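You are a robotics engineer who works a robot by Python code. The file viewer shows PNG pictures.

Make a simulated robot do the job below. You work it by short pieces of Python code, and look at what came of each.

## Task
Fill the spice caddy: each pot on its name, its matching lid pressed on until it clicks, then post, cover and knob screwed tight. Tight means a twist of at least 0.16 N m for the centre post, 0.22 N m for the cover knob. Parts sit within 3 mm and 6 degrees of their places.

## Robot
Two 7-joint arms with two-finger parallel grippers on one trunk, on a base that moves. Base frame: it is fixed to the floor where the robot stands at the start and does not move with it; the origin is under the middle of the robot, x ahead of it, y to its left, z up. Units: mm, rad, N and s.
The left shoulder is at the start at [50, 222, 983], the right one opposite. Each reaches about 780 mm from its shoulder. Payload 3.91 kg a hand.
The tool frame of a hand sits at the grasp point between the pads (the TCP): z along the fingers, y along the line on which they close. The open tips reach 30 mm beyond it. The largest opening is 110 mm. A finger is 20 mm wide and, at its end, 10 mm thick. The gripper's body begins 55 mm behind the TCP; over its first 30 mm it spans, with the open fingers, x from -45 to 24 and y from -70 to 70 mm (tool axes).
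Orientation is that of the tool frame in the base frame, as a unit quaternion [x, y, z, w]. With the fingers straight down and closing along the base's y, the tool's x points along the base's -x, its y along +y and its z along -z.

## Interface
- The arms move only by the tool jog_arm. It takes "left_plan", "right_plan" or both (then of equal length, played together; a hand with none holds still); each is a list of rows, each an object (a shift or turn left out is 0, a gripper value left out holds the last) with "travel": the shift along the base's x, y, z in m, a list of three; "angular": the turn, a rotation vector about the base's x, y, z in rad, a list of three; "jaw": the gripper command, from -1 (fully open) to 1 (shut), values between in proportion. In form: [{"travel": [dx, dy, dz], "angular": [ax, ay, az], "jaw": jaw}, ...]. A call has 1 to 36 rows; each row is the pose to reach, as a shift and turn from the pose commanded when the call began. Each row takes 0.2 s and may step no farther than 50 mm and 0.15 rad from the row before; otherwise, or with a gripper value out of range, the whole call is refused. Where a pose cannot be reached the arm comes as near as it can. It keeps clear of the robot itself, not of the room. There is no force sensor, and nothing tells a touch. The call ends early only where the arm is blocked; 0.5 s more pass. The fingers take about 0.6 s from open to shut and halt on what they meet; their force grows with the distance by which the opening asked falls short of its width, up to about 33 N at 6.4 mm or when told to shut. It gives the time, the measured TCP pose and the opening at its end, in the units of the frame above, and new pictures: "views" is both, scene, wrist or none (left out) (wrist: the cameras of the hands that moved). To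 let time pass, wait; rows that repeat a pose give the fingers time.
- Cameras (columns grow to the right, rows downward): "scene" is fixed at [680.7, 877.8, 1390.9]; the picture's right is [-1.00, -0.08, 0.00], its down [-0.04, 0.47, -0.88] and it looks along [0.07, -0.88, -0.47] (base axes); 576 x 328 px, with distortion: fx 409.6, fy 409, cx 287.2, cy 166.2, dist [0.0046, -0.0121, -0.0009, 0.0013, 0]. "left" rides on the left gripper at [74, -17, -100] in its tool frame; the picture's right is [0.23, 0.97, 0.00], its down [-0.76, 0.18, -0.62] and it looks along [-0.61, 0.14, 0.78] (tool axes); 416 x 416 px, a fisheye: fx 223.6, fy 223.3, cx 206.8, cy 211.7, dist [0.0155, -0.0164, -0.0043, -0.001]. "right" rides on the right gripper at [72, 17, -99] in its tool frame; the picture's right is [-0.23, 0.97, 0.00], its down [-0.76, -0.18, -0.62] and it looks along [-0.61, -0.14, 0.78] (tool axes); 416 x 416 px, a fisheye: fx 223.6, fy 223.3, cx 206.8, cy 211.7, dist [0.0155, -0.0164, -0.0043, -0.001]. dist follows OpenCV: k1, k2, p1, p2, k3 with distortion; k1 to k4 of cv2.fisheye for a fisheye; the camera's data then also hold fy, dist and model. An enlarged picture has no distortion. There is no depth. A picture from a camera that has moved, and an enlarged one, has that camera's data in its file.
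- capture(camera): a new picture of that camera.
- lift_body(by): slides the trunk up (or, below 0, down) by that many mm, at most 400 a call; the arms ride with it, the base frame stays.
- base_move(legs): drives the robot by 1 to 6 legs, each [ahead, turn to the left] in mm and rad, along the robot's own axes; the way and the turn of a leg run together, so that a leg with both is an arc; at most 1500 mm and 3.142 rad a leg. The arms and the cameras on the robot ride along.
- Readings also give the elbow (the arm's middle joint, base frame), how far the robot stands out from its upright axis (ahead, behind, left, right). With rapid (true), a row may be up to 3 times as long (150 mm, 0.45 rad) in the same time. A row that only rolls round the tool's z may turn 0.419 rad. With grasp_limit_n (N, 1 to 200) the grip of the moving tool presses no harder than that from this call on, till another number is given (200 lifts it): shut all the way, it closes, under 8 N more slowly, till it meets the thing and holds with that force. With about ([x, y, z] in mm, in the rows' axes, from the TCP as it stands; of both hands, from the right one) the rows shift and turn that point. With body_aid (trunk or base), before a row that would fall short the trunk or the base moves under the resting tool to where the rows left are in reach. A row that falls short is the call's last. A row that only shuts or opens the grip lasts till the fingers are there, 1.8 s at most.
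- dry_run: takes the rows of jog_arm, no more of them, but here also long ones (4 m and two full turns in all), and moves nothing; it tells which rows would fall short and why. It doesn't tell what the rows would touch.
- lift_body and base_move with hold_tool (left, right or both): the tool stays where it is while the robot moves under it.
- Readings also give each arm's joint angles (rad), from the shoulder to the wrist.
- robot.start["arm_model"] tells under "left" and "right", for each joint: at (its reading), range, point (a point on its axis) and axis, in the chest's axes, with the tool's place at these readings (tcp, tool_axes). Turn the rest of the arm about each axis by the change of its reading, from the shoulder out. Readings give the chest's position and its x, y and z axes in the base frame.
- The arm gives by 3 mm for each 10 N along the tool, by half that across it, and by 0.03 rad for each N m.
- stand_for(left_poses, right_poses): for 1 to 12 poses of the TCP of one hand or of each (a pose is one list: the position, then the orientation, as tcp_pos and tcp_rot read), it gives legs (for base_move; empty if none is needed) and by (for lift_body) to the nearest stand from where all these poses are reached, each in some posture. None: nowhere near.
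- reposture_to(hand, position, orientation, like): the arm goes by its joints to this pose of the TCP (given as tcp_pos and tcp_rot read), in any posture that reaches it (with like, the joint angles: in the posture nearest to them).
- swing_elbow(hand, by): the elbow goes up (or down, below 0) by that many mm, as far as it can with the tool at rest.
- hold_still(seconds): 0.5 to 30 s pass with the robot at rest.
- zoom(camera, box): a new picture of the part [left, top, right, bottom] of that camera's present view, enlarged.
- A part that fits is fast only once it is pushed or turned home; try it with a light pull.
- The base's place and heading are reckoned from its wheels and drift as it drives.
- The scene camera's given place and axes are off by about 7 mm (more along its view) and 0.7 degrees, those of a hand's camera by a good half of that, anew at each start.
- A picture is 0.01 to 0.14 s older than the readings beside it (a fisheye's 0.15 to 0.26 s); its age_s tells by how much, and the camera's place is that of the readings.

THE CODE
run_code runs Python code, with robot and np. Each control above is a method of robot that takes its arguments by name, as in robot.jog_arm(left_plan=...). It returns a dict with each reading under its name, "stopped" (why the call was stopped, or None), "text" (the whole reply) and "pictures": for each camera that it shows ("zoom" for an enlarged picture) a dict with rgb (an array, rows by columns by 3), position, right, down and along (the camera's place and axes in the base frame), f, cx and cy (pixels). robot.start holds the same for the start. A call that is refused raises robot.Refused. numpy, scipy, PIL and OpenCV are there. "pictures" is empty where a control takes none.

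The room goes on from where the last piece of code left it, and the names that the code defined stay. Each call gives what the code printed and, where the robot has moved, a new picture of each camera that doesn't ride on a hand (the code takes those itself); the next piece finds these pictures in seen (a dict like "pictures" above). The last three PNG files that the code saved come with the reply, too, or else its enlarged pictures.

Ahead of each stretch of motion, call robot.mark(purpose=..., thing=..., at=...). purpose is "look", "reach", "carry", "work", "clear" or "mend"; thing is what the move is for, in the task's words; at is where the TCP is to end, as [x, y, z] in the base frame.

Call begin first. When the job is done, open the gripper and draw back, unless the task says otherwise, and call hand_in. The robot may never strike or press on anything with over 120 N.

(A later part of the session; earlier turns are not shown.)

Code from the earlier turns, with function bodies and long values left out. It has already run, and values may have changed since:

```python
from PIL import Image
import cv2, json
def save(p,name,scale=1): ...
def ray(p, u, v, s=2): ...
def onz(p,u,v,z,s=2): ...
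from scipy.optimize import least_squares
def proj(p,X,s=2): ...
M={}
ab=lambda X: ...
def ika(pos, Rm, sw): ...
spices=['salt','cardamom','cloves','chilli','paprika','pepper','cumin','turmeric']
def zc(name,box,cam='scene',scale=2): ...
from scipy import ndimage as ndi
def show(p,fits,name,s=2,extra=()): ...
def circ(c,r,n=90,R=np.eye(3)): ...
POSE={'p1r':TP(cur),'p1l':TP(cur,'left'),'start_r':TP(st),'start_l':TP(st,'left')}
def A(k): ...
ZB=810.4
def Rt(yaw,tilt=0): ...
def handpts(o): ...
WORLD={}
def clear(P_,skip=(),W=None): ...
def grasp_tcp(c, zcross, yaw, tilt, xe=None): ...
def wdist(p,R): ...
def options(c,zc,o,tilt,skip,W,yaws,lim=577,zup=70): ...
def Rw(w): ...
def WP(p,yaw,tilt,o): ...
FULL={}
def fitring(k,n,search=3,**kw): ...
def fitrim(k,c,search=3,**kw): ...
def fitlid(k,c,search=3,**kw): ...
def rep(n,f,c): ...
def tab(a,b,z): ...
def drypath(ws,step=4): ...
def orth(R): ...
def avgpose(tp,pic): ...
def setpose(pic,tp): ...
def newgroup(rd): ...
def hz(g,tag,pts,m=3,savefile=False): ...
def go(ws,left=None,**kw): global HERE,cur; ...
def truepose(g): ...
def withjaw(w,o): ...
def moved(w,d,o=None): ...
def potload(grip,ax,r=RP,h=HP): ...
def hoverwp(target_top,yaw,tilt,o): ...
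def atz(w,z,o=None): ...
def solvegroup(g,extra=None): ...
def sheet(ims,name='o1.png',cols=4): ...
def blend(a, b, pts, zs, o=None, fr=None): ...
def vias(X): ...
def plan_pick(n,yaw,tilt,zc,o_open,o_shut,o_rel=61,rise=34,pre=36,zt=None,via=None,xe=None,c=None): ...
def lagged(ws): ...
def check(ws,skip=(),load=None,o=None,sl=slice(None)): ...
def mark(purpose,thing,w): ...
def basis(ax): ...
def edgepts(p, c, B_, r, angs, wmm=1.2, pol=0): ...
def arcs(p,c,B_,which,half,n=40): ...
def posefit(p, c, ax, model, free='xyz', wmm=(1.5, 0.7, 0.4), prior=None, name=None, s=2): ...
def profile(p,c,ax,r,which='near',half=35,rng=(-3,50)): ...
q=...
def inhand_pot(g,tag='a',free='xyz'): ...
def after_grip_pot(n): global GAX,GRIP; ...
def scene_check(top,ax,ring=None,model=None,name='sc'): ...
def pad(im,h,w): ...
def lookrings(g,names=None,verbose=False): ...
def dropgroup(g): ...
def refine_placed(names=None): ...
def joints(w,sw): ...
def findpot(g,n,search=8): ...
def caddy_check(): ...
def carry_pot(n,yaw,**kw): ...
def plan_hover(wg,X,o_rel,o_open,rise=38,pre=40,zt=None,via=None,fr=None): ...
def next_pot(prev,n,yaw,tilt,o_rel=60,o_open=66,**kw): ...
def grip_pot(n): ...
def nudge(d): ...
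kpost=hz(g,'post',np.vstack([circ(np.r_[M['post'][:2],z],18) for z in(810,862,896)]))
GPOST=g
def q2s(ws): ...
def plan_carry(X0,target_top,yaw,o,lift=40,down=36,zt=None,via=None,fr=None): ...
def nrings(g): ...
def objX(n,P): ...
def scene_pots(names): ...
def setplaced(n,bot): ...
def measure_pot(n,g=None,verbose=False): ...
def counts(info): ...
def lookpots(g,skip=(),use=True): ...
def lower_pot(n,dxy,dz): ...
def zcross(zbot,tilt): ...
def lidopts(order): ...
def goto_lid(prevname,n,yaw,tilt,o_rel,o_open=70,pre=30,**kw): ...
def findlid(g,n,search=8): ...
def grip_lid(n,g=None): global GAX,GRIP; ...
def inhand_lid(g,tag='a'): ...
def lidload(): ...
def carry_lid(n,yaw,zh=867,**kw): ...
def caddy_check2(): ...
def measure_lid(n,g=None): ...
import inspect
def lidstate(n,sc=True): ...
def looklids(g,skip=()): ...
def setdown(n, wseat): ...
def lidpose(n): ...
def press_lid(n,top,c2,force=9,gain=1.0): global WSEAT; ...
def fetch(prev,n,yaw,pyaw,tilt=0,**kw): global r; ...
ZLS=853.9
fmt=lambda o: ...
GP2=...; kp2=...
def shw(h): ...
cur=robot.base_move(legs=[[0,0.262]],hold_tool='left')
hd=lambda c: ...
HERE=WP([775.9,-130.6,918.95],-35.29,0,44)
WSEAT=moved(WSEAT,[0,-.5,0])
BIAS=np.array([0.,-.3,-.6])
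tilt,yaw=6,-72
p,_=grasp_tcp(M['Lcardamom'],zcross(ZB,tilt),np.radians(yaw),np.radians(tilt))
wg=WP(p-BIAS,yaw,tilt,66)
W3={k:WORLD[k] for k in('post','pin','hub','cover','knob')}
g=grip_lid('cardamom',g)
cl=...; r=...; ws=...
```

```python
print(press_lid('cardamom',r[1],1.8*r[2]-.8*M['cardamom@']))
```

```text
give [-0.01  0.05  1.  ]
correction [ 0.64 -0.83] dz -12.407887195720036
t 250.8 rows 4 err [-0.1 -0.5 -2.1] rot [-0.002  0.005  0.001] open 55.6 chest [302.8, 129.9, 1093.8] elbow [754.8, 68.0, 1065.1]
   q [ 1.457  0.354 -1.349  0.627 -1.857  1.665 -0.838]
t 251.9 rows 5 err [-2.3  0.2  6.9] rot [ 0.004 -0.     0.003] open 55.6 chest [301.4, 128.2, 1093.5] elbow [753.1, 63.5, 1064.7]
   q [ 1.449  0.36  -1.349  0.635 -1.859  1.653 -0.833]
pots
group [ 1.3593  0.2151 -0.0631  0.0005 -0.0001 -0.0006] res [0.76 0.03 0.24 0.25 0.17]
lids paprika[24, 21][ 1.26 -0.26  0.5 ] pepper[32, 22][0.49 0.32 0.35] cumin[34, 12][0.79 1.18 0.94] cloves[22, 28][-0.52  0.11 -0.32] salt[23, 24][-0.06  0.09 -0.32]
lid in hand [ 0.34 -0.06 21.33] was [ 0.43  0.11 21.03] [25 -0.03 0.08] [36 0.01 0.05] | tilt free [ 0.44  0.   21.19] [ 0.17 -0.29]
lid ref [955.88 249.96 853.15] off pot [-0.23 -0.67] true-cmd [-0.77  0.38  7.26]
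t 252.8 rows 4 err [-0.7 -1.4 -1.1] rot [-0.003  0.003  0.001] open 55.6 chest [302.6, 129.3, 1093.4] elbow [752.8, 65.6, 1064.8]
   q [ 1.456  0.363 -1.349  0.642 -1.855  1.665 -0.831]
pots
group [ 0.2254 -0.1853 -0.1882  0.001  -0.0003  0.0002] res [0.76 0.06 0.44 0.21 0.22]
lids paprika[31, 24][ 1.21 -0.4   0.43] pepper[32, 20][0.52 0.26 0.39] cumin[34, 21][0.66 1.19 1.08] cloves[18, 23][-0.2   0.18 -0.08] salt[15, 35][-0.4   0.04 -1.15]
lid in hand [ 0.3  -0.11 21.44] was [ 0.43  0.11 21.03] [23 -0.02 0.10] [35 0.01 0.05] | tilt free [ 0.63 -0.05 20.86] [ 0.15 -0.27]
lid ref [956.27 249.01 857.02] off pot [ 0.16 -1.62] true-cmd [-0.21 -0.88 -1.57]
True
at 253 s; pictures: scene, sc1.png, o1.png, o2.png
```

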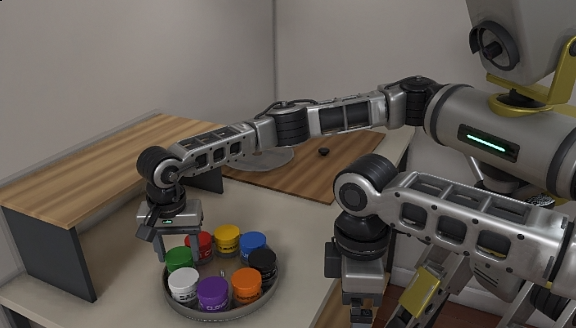

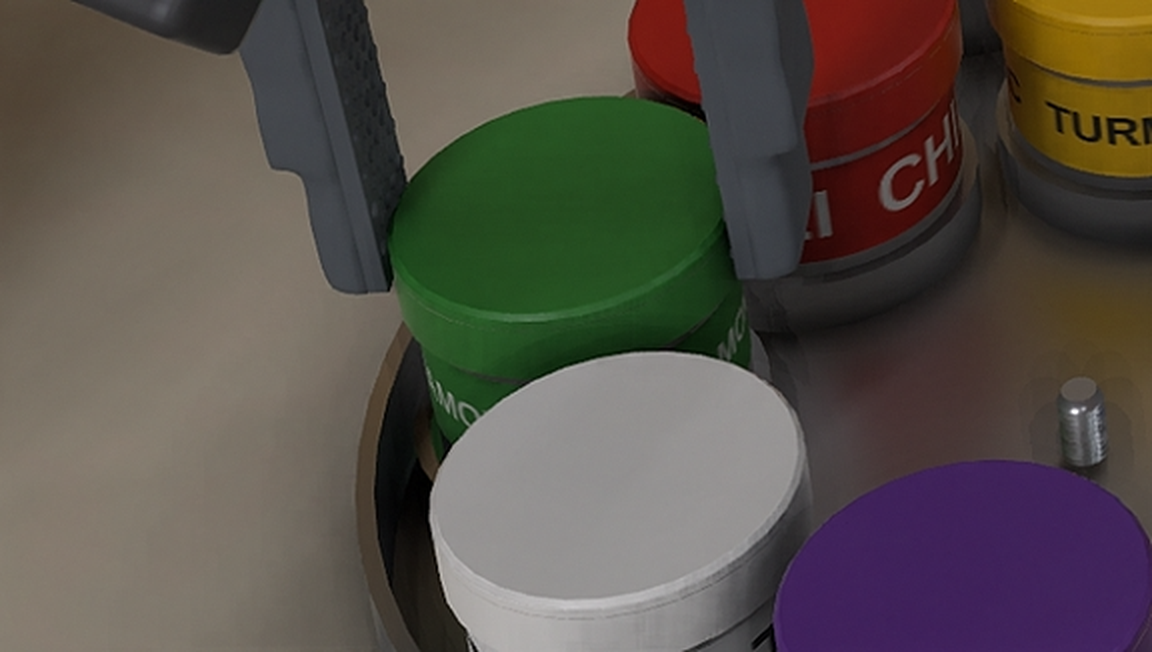

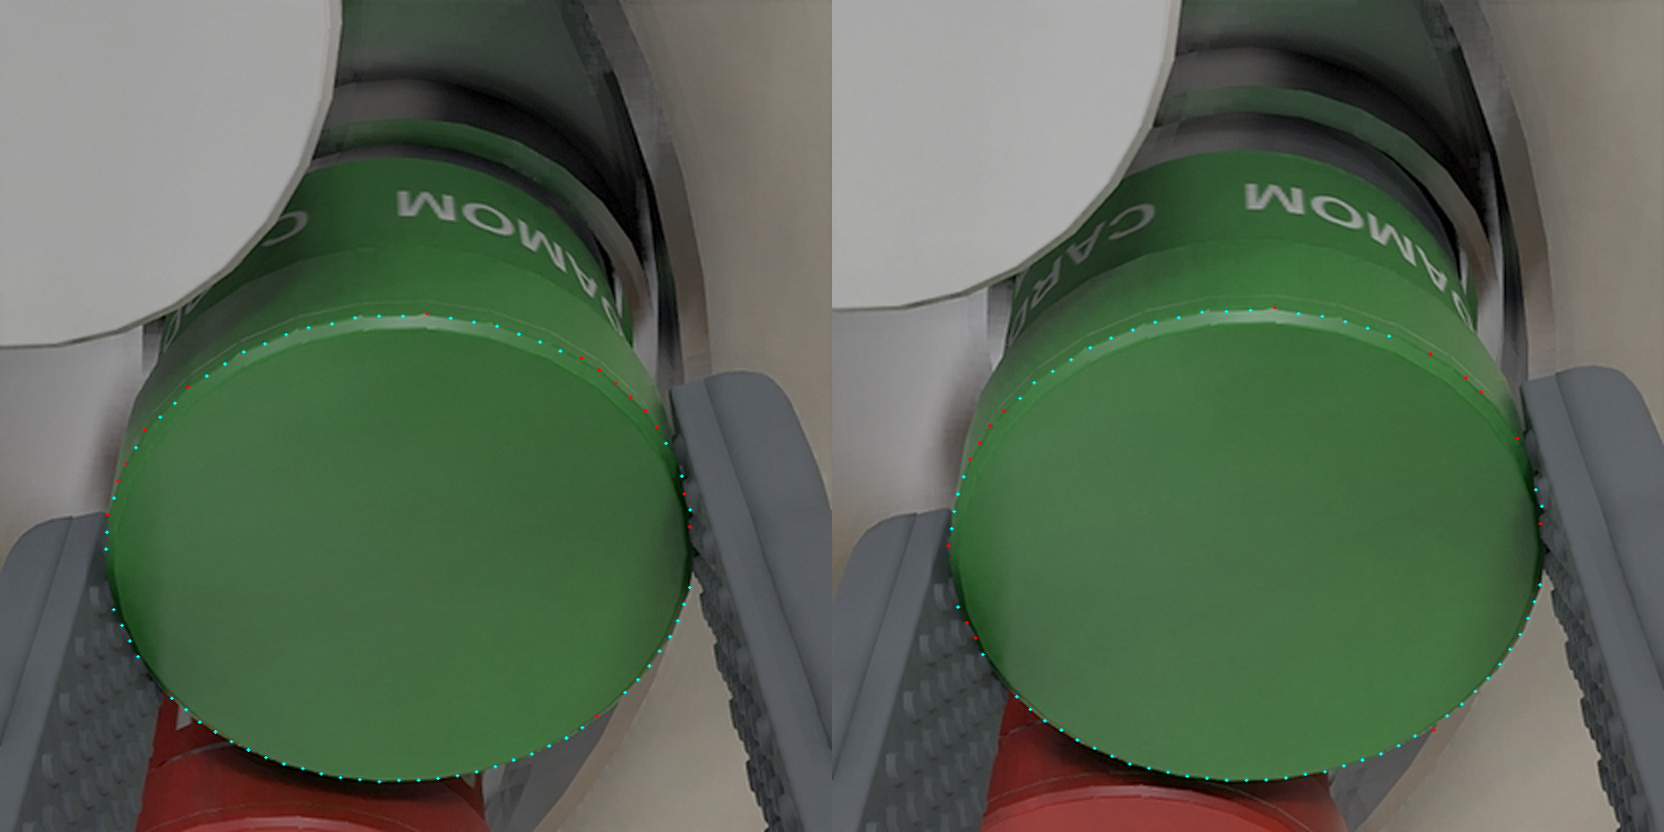

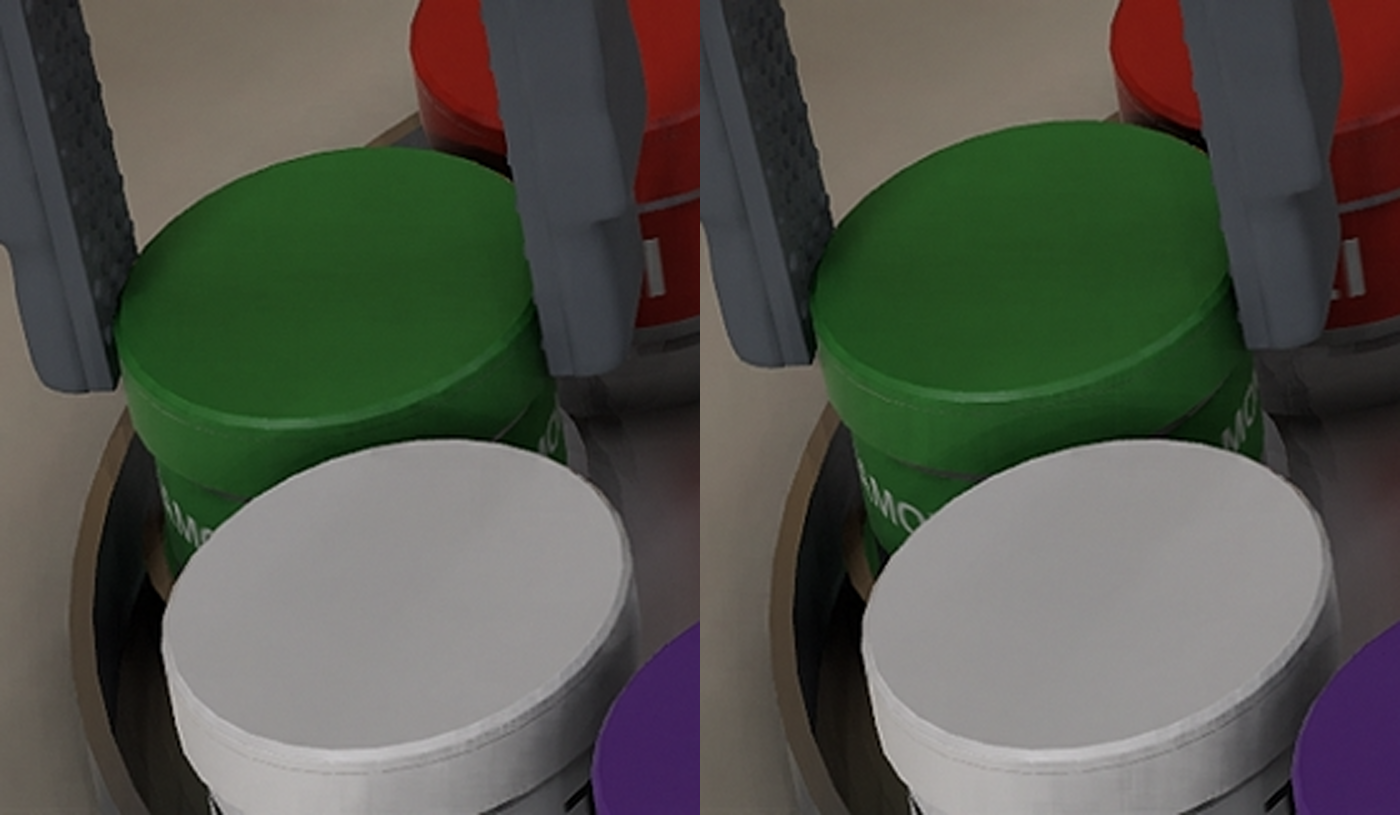

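```python
print(M['Scardamom'])
WSEAT=moved(WSEAT,[0.2,1.2,-.3])
top=setdown('cardamom',WSEAT)
for n in spices: print(n,np.round(M[n+'#'][:2]-M['S'+n][:2],1))
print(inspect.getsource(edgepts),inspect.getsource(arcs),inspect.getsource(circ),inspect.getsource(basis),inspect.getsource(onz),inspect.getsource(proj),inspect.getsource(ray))
print(kpost,GPOST,POSE[GPOST][0],kp2,POSE[GP2][0])
ims=[]
for k in (kpost,kp2):
    c=M['post'];ex=[(circ(np.r_[c[:2],z],r_,48),col) for z,r_,col in((810.4,13.6,(255,0,0)),(861.5,13.6,(0,255,0)),(893.4,2.2,(255,255,0)))]
    ims.append(show(A(k),[],'tmp.png',2,ex))
Image.fromarray(np.hstack(ims)).save('o1.png')
```

```text
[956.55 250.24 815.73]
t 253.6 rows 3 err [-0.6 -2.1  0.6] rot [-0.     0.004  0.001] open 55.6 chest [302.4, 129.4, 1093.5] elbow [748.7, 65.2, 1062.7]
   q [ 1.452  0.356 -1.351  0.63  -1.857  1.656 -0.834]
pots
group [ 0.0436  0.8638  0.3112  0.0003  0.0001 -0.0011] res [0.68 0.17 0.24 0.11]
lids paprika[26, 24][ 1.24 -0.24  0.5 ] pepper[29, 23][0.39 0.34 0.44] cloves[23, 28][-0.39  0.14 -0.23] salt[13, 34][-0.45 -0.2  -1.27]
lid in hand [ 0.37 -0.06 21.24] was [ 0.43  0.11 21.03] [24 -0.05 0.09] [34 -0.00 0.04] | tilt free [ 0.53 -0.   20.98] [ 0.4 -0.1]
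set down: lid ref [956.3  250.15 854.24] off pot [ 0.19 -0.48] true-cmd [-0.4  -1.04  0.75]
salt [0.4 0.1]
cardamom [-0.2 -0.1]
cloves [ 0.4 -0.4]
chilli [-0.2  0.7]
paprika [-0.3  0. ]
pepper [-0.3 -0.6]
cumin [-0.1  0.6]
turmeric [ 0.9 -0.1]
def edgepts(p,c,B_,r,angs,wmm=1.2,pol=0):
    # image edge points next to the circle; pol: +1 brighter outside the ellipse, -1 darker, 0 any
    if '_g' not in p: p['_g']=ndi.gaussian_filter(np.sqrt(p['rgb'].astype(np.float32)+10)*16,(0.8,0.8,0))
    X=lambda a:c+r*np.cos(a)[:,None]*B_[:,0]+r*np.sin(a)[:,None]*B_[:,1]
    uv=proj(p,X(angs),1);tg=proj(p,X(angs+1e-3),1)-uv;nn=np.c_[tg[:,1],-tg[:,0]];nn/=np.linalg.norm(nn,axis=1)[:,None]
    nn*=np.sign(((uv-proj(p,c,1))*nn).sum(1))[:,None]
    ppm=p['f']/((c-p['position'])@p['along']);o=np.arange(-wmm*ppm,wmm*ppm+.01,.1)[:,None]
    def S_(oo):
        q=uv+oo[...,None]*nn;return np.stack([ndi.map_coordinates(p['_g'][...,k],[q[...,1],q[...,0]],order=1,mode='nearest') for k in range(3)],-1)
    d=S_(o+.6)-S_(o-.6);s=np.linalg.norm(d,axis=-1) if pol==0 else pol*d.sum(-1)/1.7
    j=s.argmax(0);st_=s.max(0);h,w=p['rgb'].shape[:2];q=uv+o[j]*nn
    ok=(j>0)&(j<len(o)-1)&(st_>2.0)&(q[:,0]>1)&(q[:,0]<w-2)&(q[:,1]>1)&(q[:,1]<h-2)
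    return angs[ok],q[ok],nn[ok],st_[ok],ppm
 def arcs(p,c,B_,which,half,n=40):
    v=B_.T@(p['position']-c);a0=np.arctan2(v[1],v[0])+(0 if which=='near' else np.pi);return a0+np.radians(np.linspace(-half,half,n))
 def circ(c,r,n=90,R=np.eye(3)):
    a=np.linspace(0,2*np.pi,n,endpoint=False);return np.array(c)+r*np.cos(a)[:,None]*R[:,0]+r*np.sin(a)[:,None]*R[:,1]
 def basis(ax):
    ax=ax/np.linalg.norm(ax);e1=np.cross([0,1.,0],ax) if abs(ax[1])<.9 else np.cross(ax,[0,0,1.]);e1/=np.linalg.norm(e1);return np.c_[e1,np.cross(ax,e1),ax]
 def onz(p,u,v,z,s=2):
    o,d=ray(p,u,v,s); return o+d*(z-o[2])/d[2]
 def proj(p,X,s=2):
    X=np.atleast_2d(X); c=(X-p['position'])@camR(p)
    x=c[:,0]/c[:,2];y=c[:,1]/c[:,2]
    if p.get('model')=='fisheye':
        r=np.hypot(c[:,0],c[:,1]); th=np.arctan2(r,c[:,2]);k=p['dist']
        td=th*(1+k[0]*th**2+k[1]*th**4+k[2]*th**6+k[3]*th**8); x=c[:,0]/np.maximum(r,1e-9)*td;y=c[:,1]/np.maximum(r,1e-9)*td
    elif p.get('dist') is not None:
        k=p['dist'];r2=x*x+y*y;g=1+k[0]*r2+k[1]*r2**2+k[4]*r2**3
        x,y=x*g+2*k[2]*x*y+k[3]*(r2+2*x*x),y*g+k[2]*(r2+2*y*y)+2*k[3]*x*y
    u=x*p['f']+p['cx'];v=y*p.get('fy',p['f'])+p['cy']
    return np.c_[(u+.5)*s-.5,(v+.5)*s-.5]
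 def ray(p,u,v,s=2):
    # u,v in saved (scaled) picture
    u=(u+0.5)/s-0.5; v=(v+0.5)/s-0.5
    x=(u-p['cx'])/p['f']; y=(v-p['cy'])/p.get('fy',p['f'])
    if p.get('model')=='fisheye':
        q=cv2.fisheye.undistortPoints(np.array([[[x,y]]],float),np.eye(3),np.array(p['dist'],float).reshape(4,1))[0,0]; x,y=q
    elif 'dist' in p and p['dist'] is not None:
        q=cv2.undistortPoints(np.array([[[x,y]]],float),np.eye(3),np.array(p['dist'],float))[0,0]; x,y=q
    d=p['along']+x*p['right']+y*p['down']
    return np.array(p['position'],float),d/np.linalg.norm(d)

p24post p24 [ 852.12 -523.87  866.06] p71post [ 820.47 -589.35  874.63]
at 254 s; pictures: scene, tmp.png, o1.png
```

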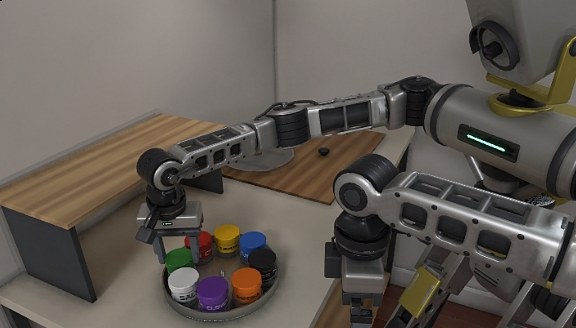

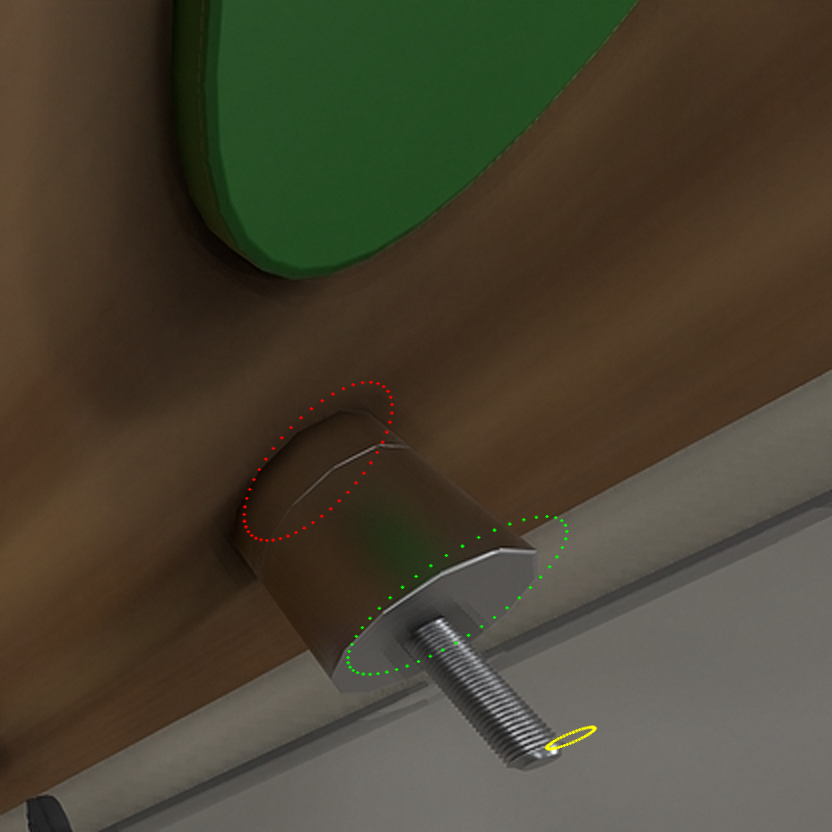

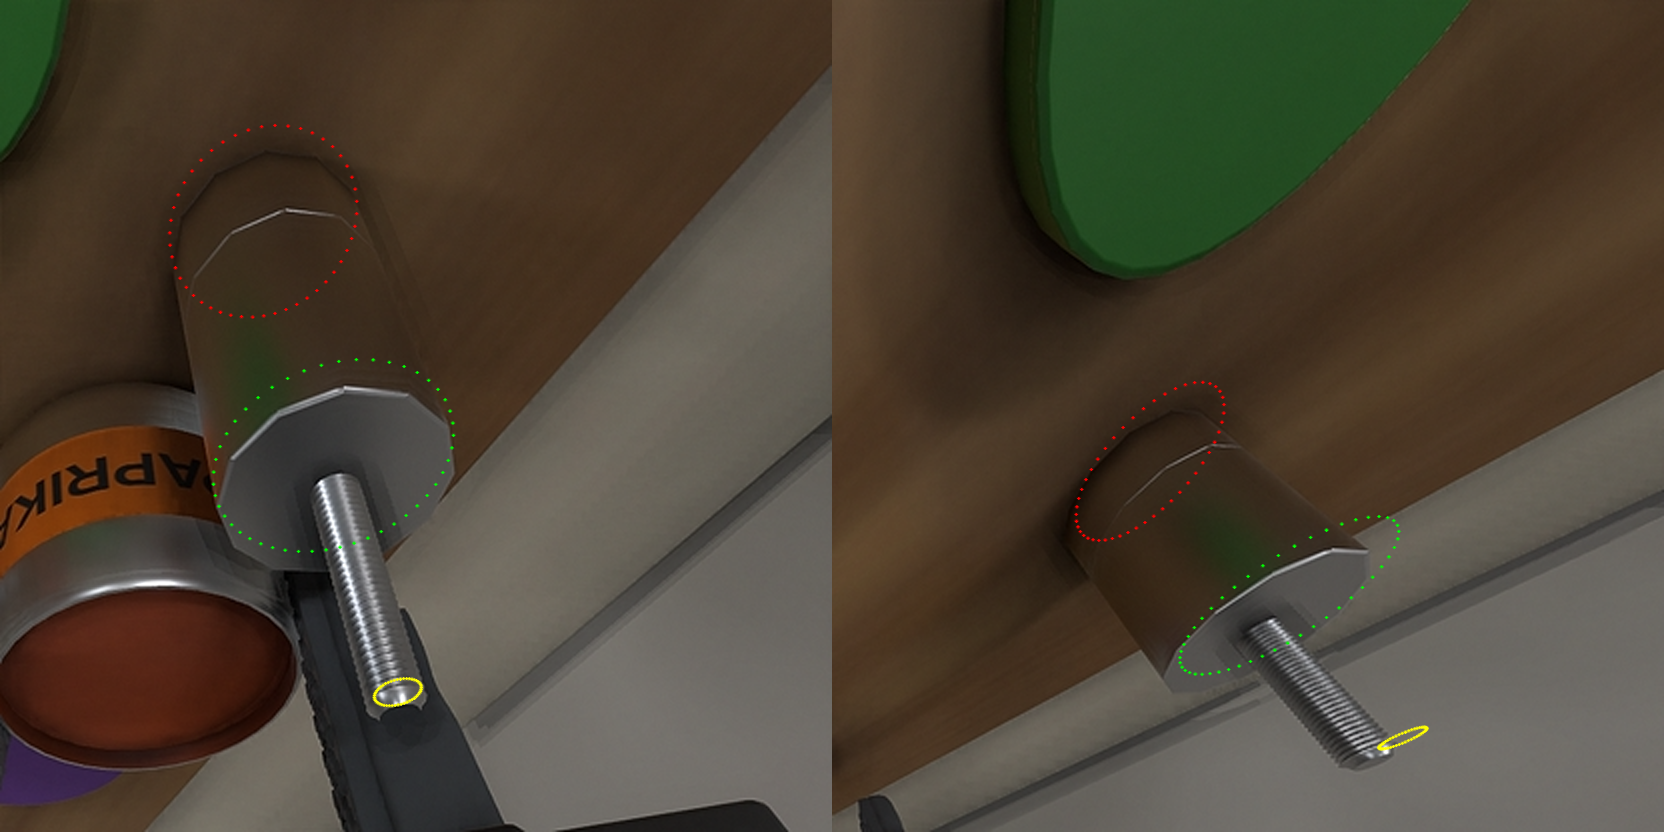

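```python
OBSP={kpost:{'t':[(345,388),(407,392),(449,424),(455,477),(231,459),(279,411),(219,515)],'s':[(287,210),(233,233),(339,216),(196,275)],'b':[(268,152),(216,175),(318,157),(181,216)],'pb':[(335,485)],'pt':[(397,708)]},
kp2:{'t':[(503,550),(535,551),(446,573),(386,613),(333,679),(341,691)],'s':[(381,445),(335,468)],'b':[(343,411),(296,434)],'pb':[(427,630)],'pt':[(538,757)]}}
def poly(c,r,ph,z,n=12): a=ph+np.arange(n)*2*np.pi/n;return np.c_[c[0]+r*np.cos(a),c[1]+r*np.sin(a),np.full(n,z)]
def f(x):
    res=[]
    for j,(k,d) in enumerate(OBSP.items()):
        p=dict(A(k));p['position']=p['position']+x[8+3*j:11+3*j]
        for key,pts in d.items():
            z={'t':x[4],'s':x[5],'b':x[6],'pb':x[4],'pt':x[7]}[key];uv=proj(p,poly(x[:2],0 if key[0]=='p' else x[2],x[3],z),2)
            for q in pts:
                e=uv-q;res+=list(e[np.linalg.norm(e,axis=1).argmin()]/(4 if key[0]=='p' else 2))
    return np.r_[res,x[8:]/.8,(x[6]-810.4)/.4]
best=min((least_squares(f,np.r_[876.5,-483,13.6,ph,861.5,824,810.4,893.4,np.zeros(6)],loss='soft_l1') for ph in np.radians([0,6,12,18,24])),key=lambda s:s.cost)
x=best.x;print(x,np.degrees(x[3])%30,best.cost,np.round(best.fun,1))
ims=[]
for j,k in enumerate((kpost,kp2)):
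    p=dict(A(k));p['position']=p['position']+x[8+3*j:11+3*j]
    ex=[(poly(x[:2],x[2],x[3],z),col) for z,col in((x[6],(255,0,0)),(x[5],(0,255,255)),(x[4],(0,255,0)))]+[(circ(np.r_[x[:2],x[7]],2.2,24),(255,255,0)),(circ(np.r_[x[:2],x[4]],2.5,24),(255,255,0))]
    ims.append(show(p,[],'tmp.png',2,ex))
Image.fromarray(np.hstack(ims)).save('o1.png')
zc('scp',[250,105,290,140]);c=x[:2];show(A('scp'),[],'o2.png',2,[(poly(c,x[2],x[3],z),col) for z,col in((x[6],(255,0,0)),(x[5],(0,255,255)),(x[4],(0,255,0)))]+[(circ(np.r_[c,x[7]],2.2,12),(255,255,0))]);POSTX=x.copy()
```

```text
[ 875.53 -483.97   13.9     0.12  861.94  825.81  810.48  893.04    0.44    0.03    0.19   -0.44   -0.03   -0.62] 6.706652464684779 15.094559102279533 [-0.1  0.2  1.1  0.9  0.   1.2 -0.2 -2.   0.4 -0.8 -0.5  0.9 -0.7 -4.4 -0.3 -0.3 -0.5 -0.2  0.6 -0.  -0.5  0.8 -0.4 -0.5  0.5 -0.7 -0.1  0.3  1.
  0.4  0.1  1.2  0.3 -0.2 -0.6 -0.2  1.7 -0.  -1.5  0.3 -0.4 -0.6 -0.  -0.6  0.7  0.6 -0.3  0.   0.2  0.  -0.9  0.1  2.1 -0.3 -0.2  0.5  0.3  0.
  0.5  0.   0.2 -0.5 -0.  -0.8  0.2]
at 254 s; pictures: o1.png, scp.png, o2.png
```

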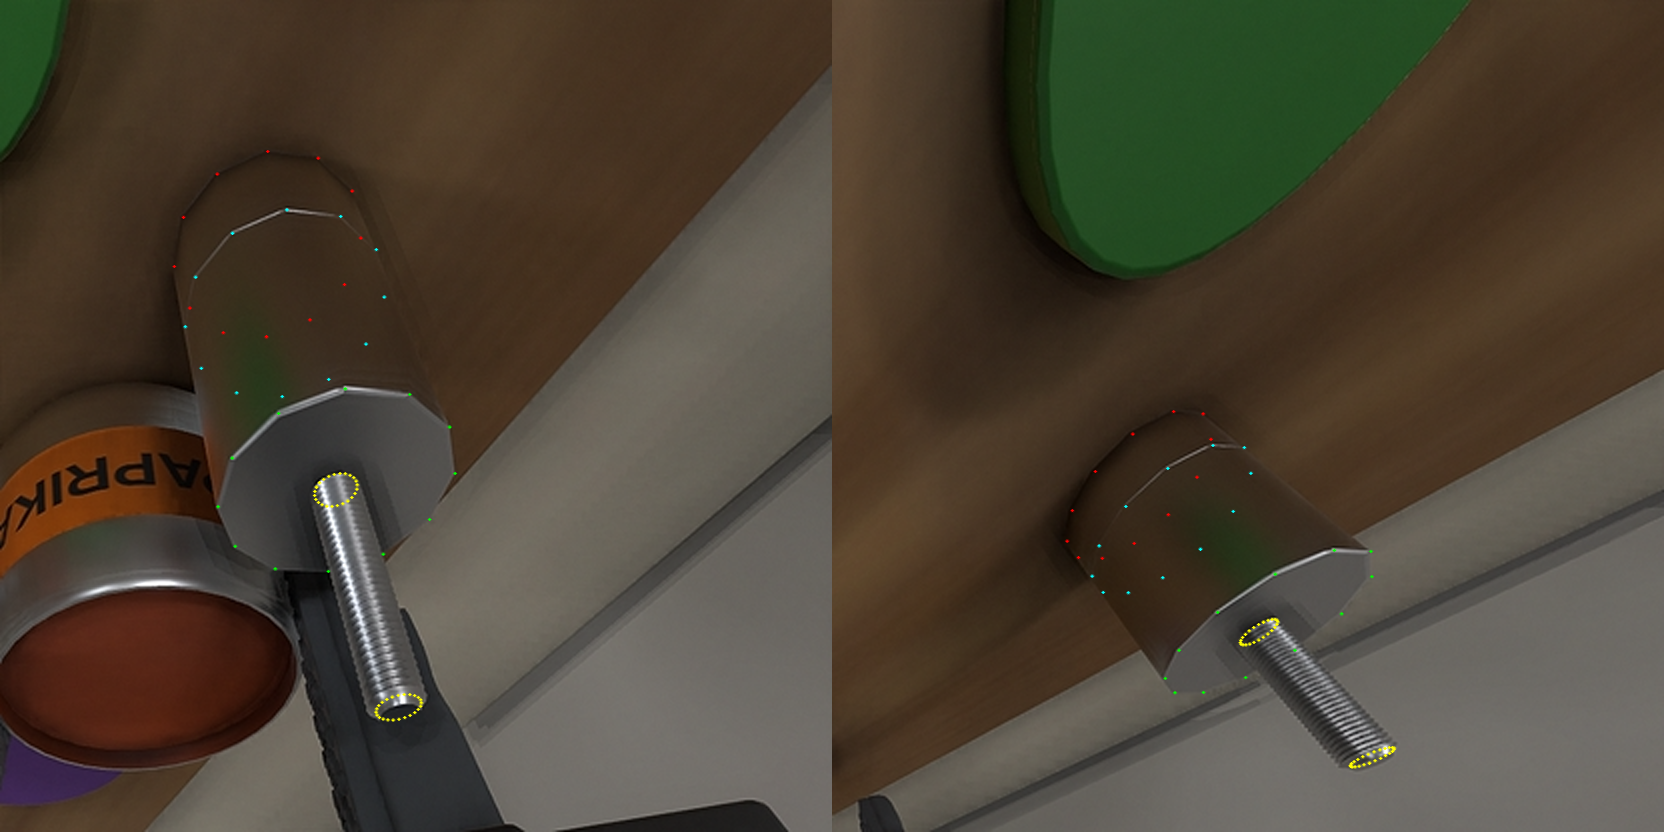

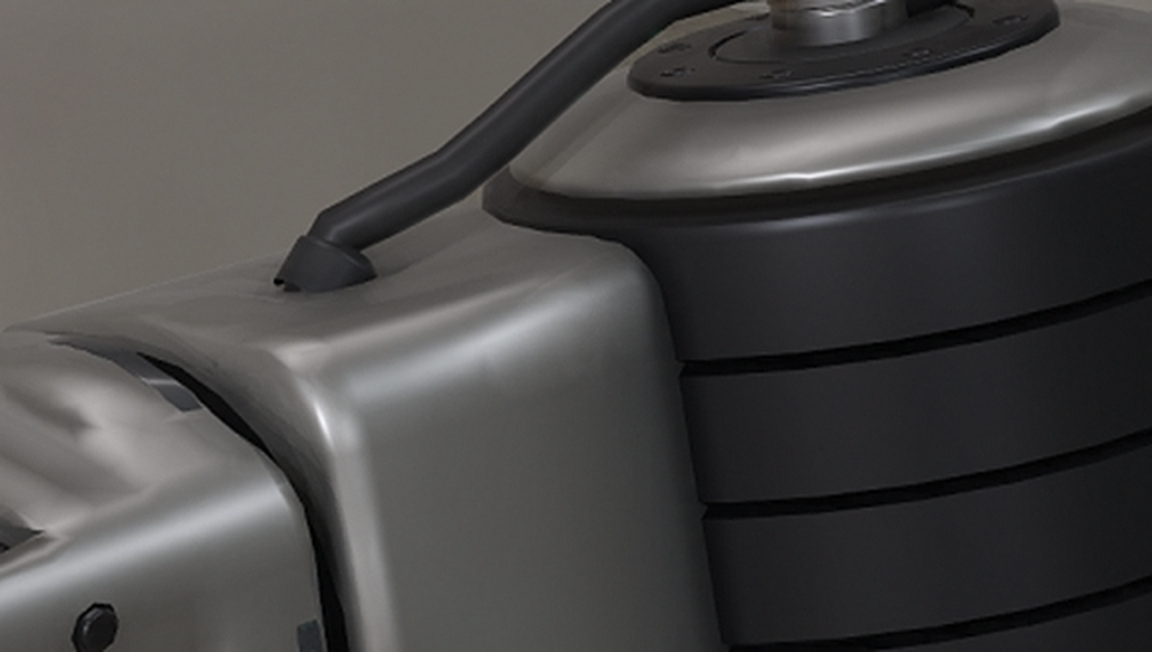

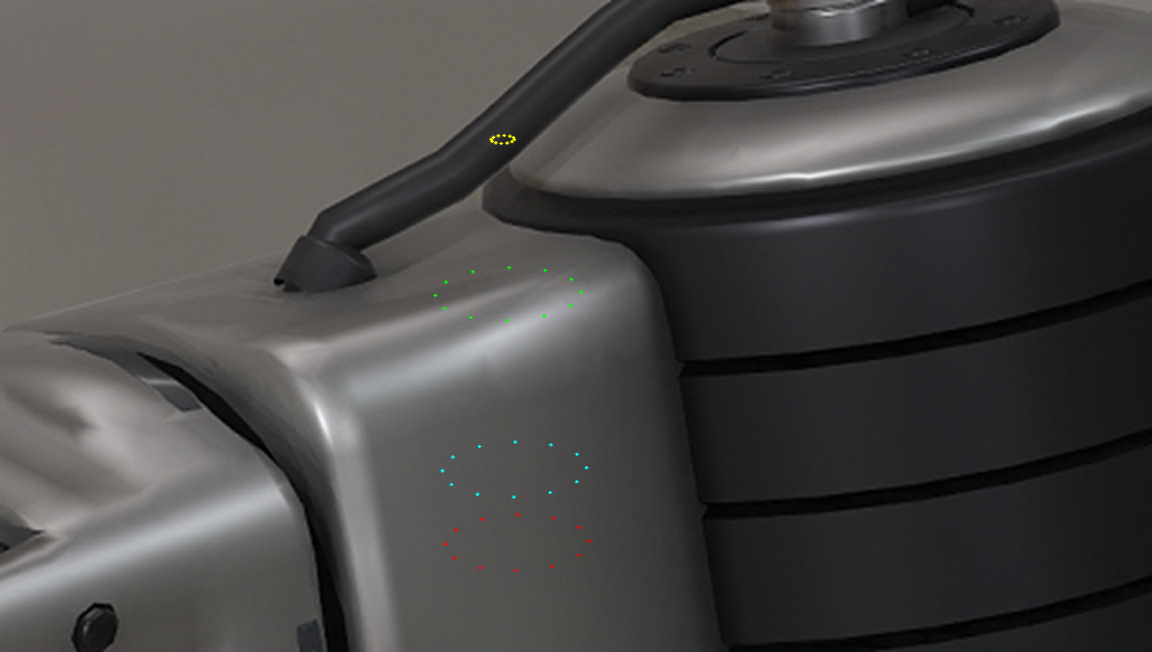

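```python
M['post']=np.array([875.53,-483.97,861.95]);PPH=np.radians(6.7);PR=13.9;PH=51.5;PSEAM=36.15;PPIN=31.1
WORLD['post']=(M['post'][:2].copy(),14,862);WORLD['pin']=(M['post'][:2].copy(),3,893.5)
def postwp(c,yaw,tilt,o,ztop=-4):
    R=Rt(np.radians(yaw),np.radians(tilt));x=-(ztop-13)*np.tan(np.radians(tilt))*-1
    return WP(c-R@np.array([x,0,ztop])-BIAS,yaw,tilt,o),np.array([x,0,ztop])
for yaw in(-68.3,-53,-38.3):
    for tl in range(9,16):
        w,gr=postwp(M['post'],yaw,tl,50);d=[wdist(w[:3]+[0,0,h],Rw(w)) for h in(0,35,70)]
        if max(d)<576:
            print(yaw,tl,np.round(d),gr,Rw(w).T@[0,0,1.],[None if (q:=joints(w,sw)) is None else np.round(q[6],2) for sw in(1.3,1.45)],fmt([(0,0,*clear(handpts(50)@Rw(w).T+w[:3],('post','pin')))]));break
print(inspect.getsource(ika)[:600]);print(robot.start['arm_model']['right'])
```

```text
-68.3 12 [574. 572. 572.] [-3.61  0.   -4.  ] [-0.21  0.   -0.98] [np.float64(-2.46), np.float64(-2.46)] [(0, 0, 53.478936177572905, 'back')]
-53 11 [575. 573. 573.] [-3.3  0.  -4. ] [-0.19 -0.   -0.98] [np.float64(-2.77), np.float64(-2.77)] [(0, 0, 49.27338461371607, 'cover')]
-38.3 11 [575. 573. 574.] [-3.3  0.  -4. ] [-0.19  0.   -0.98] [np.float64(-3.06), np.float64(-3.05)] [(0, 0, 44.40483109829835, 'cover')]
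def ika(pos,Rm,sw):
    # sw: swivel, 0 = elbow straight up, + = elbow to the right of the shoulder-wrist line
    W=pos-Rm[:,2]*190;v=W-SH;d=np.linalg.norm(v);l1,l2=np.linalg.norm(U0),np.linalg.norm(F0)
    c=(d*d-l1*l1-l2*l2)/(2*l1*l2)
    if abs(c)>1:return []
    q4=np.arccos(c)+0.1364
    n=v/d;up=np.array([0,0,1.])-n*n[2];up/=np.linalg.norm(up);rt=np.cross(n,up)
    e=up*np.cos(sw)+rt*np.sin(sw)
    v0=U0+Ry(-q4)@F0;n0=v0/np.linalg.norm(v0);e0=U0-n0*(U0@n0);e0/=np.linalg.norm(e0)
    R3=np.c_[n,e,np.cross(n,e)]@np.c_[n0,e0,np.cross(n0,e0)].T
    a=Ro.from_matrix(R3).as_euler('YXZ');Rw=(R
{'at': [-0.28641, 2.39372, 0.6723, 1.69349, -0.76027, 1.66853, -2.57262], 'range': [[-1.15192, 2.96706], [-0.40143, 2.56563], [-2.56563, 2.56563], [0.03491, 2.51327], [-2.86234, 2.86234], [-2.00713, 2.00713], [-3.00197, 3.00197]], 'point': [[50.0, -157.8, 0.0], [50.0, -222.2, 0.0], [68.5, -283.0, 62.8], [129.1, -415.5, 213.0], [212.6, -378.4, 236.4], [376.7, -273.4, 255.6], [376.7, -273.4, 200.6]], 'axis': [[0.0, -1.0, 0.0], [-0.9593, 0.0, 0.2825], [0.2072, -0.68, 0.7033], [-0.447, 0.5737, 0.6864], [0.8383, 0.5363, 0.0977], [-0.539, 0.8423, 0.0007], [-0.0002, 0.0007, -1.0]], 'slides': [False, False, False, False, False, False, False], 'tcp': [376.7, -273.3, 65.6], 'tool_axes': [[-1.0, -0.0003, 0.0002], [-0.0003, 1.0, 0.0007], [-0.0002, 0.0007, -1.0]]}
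at 254 s; pictures: none, as the robot has not moved
```

```python
def segfit(p,model,x0,sig,wmm=(1.5,.8,.5),s=2,draw=True):
    # model(x) -> points, tangents, kind (0 edge, 1 bright ridge, 2 dark ridge), tag
    if '_g' not in p: p['_g']=ndi.gaussian_filter(np.sqrt(p['rgb'].astype(np.float32)+10)*16,(0.8,0.8,0))
    x=np.array(x0,float);sig=np.array(sig,float);h,w=p['rgb'].shape[:2]
    for w_ in wmm:
        X,T_,kind,tag=model(x);uv=proj(p,X,1);tg=proj(p,X+T_*.01,1)-uv;nn=np.c_[tg[:,1],-tg[:,0]];nn/=np.linalg.norm(nn,axis=1)[:,None]+1e-12
        ppm=p['f']/((X.mean(0)-p['position'])@p['along']);o=np.arange(-w_*ppm,w_*ppm+.01,.1)[:,None]
        def S_(oo):
            q=uv+oo[...,None]*nn;return np.stack([ndi.map_coordinates(p['_g'][...,k],[q[...,1],q[...,0]],order=1,mode='nearest') for k in range(3)],-1)
        e=np.linalg.norm(S_(o+.6)-S_(o-.6),axis=-1);rd=(2*S_(o)-S_(o+1.5)-S_(o-1.5)).sum(-1)/3.4
        sc=np.where(kind==0,e,np.where(kind==1,rd,-rd));j=sc.argmax(0);q=uv+o[j]*nn
        ok=(j>0)&(j<len(o)-1)&(sc.max(0)>1.8)&(q[:,0]>1)&(q[:,0]<w-2)&(q[:,1]>1)&(q[:,1]<h-2)
        f=lambda y:np.r_[(((proj(p,model(y)[0],1)-q)*nn).sum(1)/ppm)[ok],(y-x0)/sig*.06]
        so=least_squares(f,x,loss=lambda z:np.array([np.where(np.arange(len(z))<ok.sum(),a,b) for a,b in((np.log1p(z),z),(1/(1+z),1+0*z),(-1/(1+z)**2,0*z))]),f_scale=.07,x_scale=sig);x=so.x
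    r_=so.fun[:ok.sum()];tg_=np.array(tag)[ok]
    info=' '.join('%s[%d/%d %.2f]'%(t_,(abs(r_[tg_==t_])<.15).sum(),(np.array(tag)==t_).sum(),np.median(r_[tg_==t_]) if (tg_==t_).any() else 0) for t_ in dict.fromkeys(tag))
    im=cv2.resize(p['rgb'],None,fx=s,fy=s,interpolation=cv2.INTER_CUBIC);im=(255*(im/255.)**.7).astype(np.uint8)
    if draw:
        for (u,v),e_ in zip((q[ok]+.5)*s-.5,r_): cv2.circle(im,(int(round(u*8)),int(round(v*8))),9,(0,255,255) if abs(e_)<.15 else (255,0,0),-1,cv2.LINE_AA,3)
        for u,v in proj(p,model(x)[0],s)[~ok]: cv2.circle(im,(int(round(u*8)),int(round(v*8))),7,(255,255,0),-1,cv2.LINE_AA,3)
    return x,info,im
def postmodel(cam,c0,ax0,ph0,parts='tsbp',vis=.15):
    # x: shift of the top centre, lean of the axis, turn
    B0=basis(ax0);v=cam['position']-(c0-ax0*40);v=B0.T@v;a0=np.arctan2(v[1],v[0]);d0=np.hypot(v[0],v[1])
    mids=ph0+(np.arange(12)+.5)*np.pi/6;near=[i for i in range(12) if np.cos(mids[i]-a0)>PR/d0+vis]
    def m(x):
        ax=ax0+B0[:,0]*x[3]+B0[:,1]*x[4];B_=basis(ax);ax=B_[:,2];c=c0+x[:3];X=[];T_=[];K=[];tag=[]
        V=lambda i,d,r=PR:c-ax*d+r*(np.cos(ph0+x[5]+i*np.pi/6)*B_[:,0]+np.sin(ph0+x[5]+i*np.pi/6)*B_[:,1])
        def add(a,b,k,t_,fr=(.15,.38,.62,.85)):
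            for f_ in fr: X.append(a+(b-a)*f_);T_.append((b-a)/np.linalg.norm(b-a));K.append(k);tag.append(t_)
        for i in range(12):
            if 't' in parts: add(V(i,0),V(i+1,0),0,'topN' if i in near else 'topF')
            if i in near:
                if 's' in parts: add(V(i,PSEAM),V(i+1,PSEAM),1,'seam')
                if 'b' in parts: add(V(i,PH),V(i+1,PH),0,'bot')
        if 'l' in parts:
            ang=[np.arctan2(PR*np.sin(ph0+i*np.pi/6-a0),d0-PR*np.cos(ph0+i*np.pi/6-a0)) for i in range(12)]
            for i,t_ in((int(np.argmax(ang)),'sideA'),(int(np.argmin(ang)),'sideB')): add(V(i,2),V(i,PH-1),0,t_,np.linspace(0,1,25))
        if 'p' in parts:
            n_=np.cross(ax,cam['position']-c);n_/=np.linalg.norm(n_)
            for sg in(1,-1): add(c+ax*3+sg*2.45*n_,c+ax*(PPIN-2)+sg*2.45*n_,0,'pin',np.linspace(0,1,12))
        return np.array(X),np.array(T_),np.array(K),tag
    return m
UP=np.array([0,0,1.])
def postbox(c,ax): return np.vstack([circ(c+ax*PPIN,6),circ(c,19),circ(c-ax*PH,19)])
wg,gr=postwp(M['post'],-68.3,12,50)
ws=plan_hover(wg,M['post'],64,50,pre=68,zt=940)
W3={k:WORLD[k] for k in('post','pin','hub','cover','knob')}
print([round(float(clear(handpts(50)@Rw(w).T+w[:3],(),W3)[0])) for w in ws])
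if check(ws+[moved(wg,[0,0,30]),wg]):
    mark('clear','cardamom lid',ws[2]);go(ws[:1]);mark('reach','centre post',wg);go(ws[1:])
    g=newgroup(cur);save(FULL[g],'full.png',2);k=hz(g,'post',postbox(M['post'],UP))
    x,info,im=segfit(A(k),postmodel(A(k),M['post'],UP,PPH),np.zeros(6),[3,3,1,1e-5,1e-5,.05],wmm=(2,1,.5));print(x,info);Image.fromarray(im).save('o1.png')
    zc('cd',[158,222,290,328])
```

```text
[21, 21, 21, 28, 42, 59, 74, 86, 94, 96, 90, 76, 66, 75, 83, 82, 82, 82, 82, 74, 33, 17, 21, 22, 22, 22]
rows 28 clear (2.7, 'cardamom', 0) reach 310..574
every row is in reach
t 254.2 rows 1 err [-0.2 -1.9 -2.2] rot [-0.     0.004  0.001] open 64.4 chest [302.5, 129.4, 1093.5] elbow [751.7, 63.2, 1062.6]
   q [ 1.45   0.356 -1.351  0.63  -1.857  1.655 -0.834]
t 259.3 rows 25 err [-1.4 -0.5 -1.3] rot [0.003 0.002 0.006] open 50.4 chest [302.5, 129.4, 1093.0] elbow [619.8, -281.4, 1103.2]
   q [ 1.398  1.714 -1.377  0.578 -1.702  1.44  -2.48 ]
[-0.95 -0.67  0.37 -0.    0.    0.01] topF[25/28 0.01] topN[7/20 0.21] seam[19/20 -0.02] bot[13/20 -0.04] pin[0/24 -0.44]
at 259 s; pictures: scene, full.png, o1.png, cd.png
```

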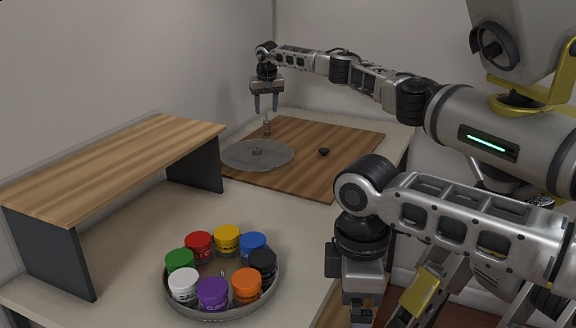

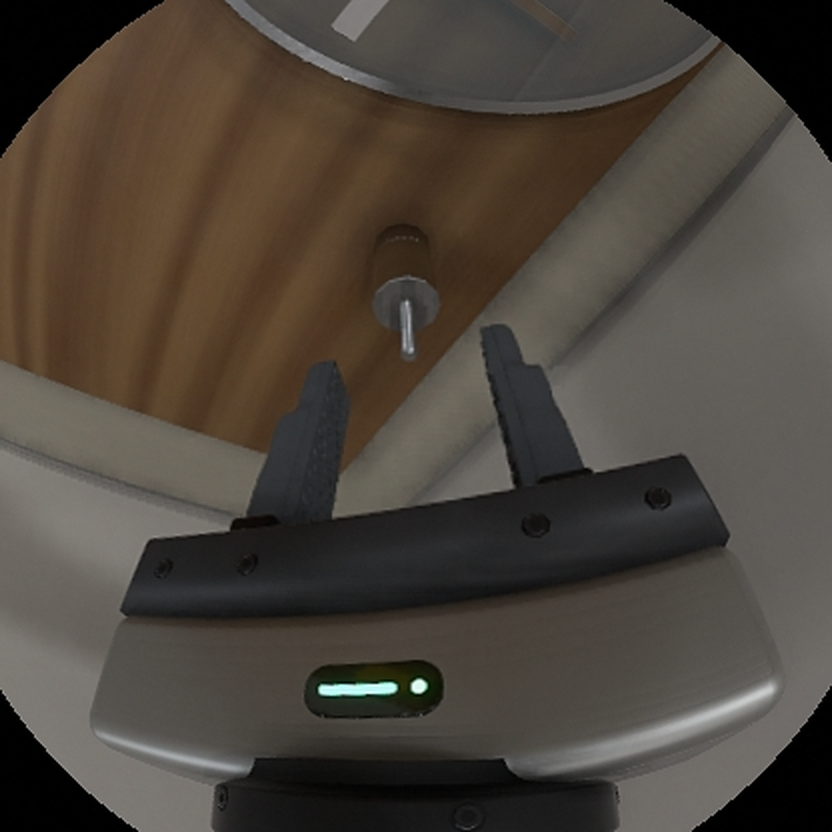

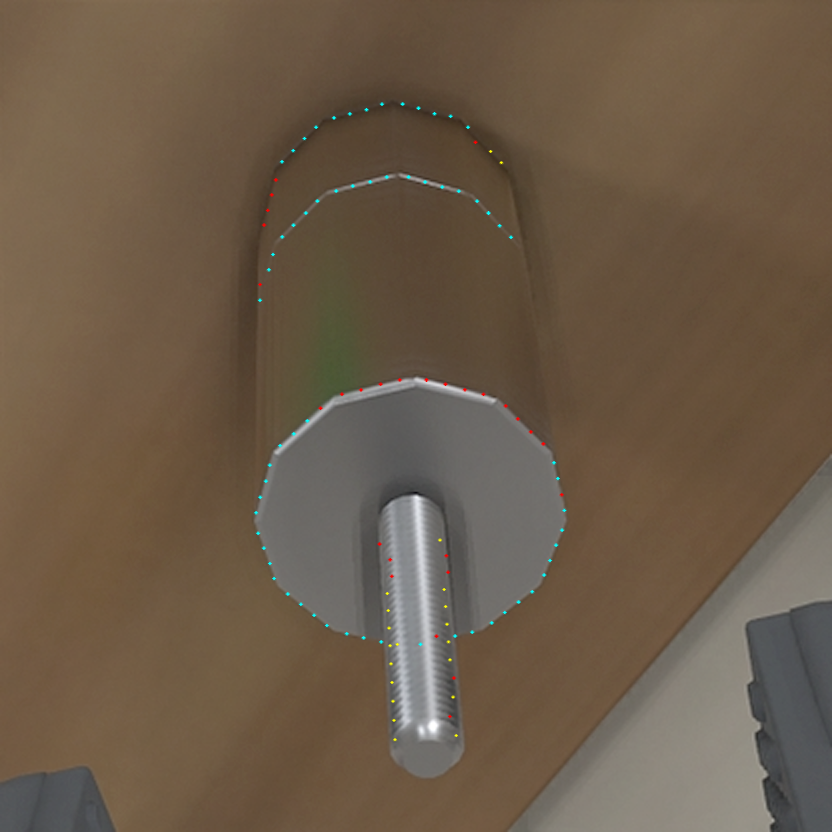

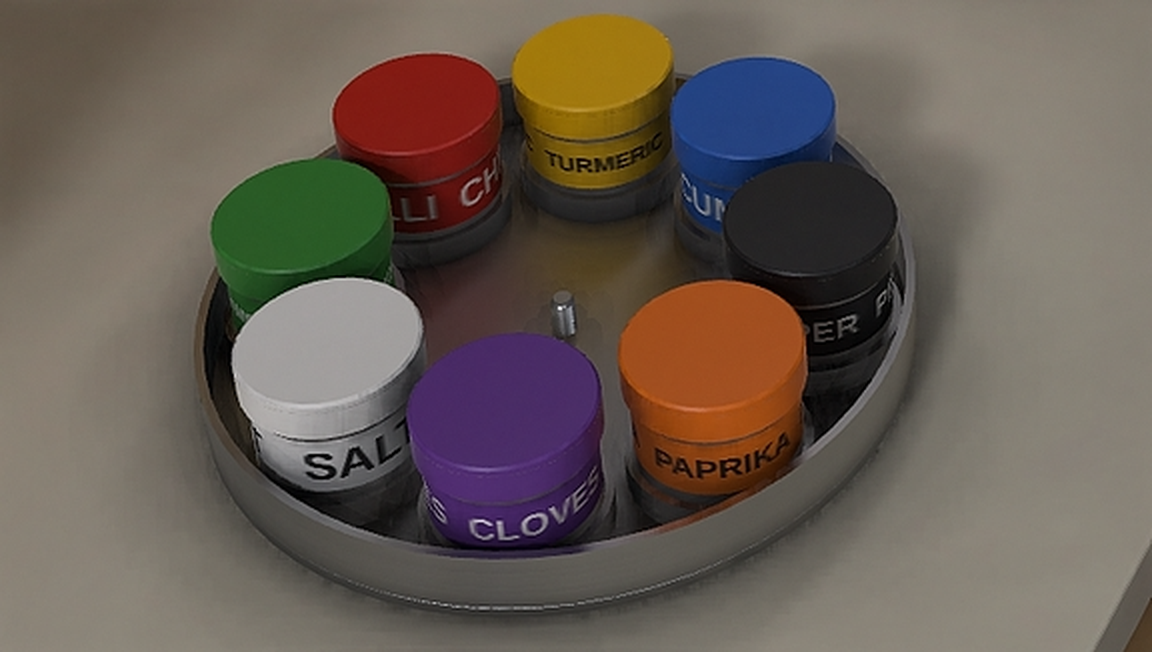

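```python
src=inspect.getsource(postmodel).replace('2.45','2.85');exec(src)
x,info,im=segfit(A(k),postmodel(A(k),M['post'],UP,PPH,'tsb'),np.zeros(6),[3,3,1,1e-5,1e-5,.05],wmm=(2,1,.5));print(x,info)
c=M['post']+x[:3];p,R=POSE[g];d=c-R@gr-p;wg=moved(HERE,d);print(d)
go([moved(wg,[0,0,h]) for h in(58,38,18,5,0,0)])
g=newgroup(cur);p,R=POSE[g];k=hz(g,'post',postbox(c,UP))
x2,info,im=segfit(A(k),postmodel(A(k),c,UP,PPH+x[5],'tsb'),np.zeros(6),[3,3,1,1e-5,1e-5,.05],wmm=(2,1,.5));c2=c+x2[:3];print(x2,info,'in hand',R.T@(c2-p),gr);Image.fromarray(im).save('o2.png')
if abs((R.T@(c2-p))[1])<1.5 and abs((R.T@(c2-p)-gr)[0])<2:
    go([withjaw(HERE,15)]);g=newgroup(cur);p,R=POSE[g];k=hz(g,'post',postbox(c2,UP))
    x3,info,im=segfit(A(k),postmodel(A(k),c2,UP,PPH+x[5]+x2[5],'tsb'),np.zeros(6),[3,3,1,1e-5,1e-5,.05],wmm=(2,1,.5));c3=c2+x3[:3]
    GRIP=R.T@(c3-p);GAX=R.T@UP;PHT=PPH+x[5]+x2[5]+x3[5]-HERE[3];print(x3,info,GRIP,GAX,np.degrees(PHT)%30);Image.fromarray(im).save('o1.png')
    x4,info,_=segfit(A(k),postmodel(A(k),c3,UP,PHT+HERE[3],'tsbp'),np.zeros(6),[3,3,3,.05,.05,.05],wmm=(.8,.5));print('free',np.round(x4,4),np.degrees(x4[3:]),info)
```

```text
[-0.95 -0.67  0.37 -0.    0.    0.  ] topF[25/28 0.01] topN[7/20 0.22] seam[19/20 -0.02] bot[13/20 -0.05]
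[ -0.02   0.03 -67.07]
t 260.9 rows 6 err [-0.1 -0.5 -0.8] rot [0.003 0.002 0.006] open 50.4 chest [302.5, 129.4, 1093.0] elbow [628.4, -275.0, 1089.5]
   q [ 1.354  1.67  -1.777  0.538 -1.319  1.213 -2.489]
[ 0.05  0.53  0.23 -0.    0.    0.  ] topF[17/28 0.04] topN[9/20 0.21] seam[17/20 -0.03] bot[13/20 -0.01] in hand [-2.64 -0.95 -3.71] [-3.61  0.   -4.  ]
t 261.4 rows 1 err [-0.1 -0.6 -0.9] rot [0.003 0.002 0.006] open 27.3 chest [302.5, 129.3, 1093.0] elbow [632.2, -276.1, 1091.2]
   q [ 1.354  1.67  -1.777  0.538 -1.319  1.213 -2.489]
[ 0.97  0.39 -0.11 -0.    0.    0.  ] topF[19/28 0.02] topN[6/20 0.17] seam[17/20 -0.02] bot[14/20 -0.01] [-2.55  0.12 -3.77] [-0.2  -0.   -0.98] 15.465046143071419
free [-0.06  0.62  0.28  0.    0.02 -0.01] [ 0.14  0.92 -0.74] topF[20/28 -0.00] topN[17/20 0.01] seam[18/20 -0.02] bot[5/20 0.03] pin[8/24 -0.09]
at 261 s; pictures: scene, o2.png, o1.png
```

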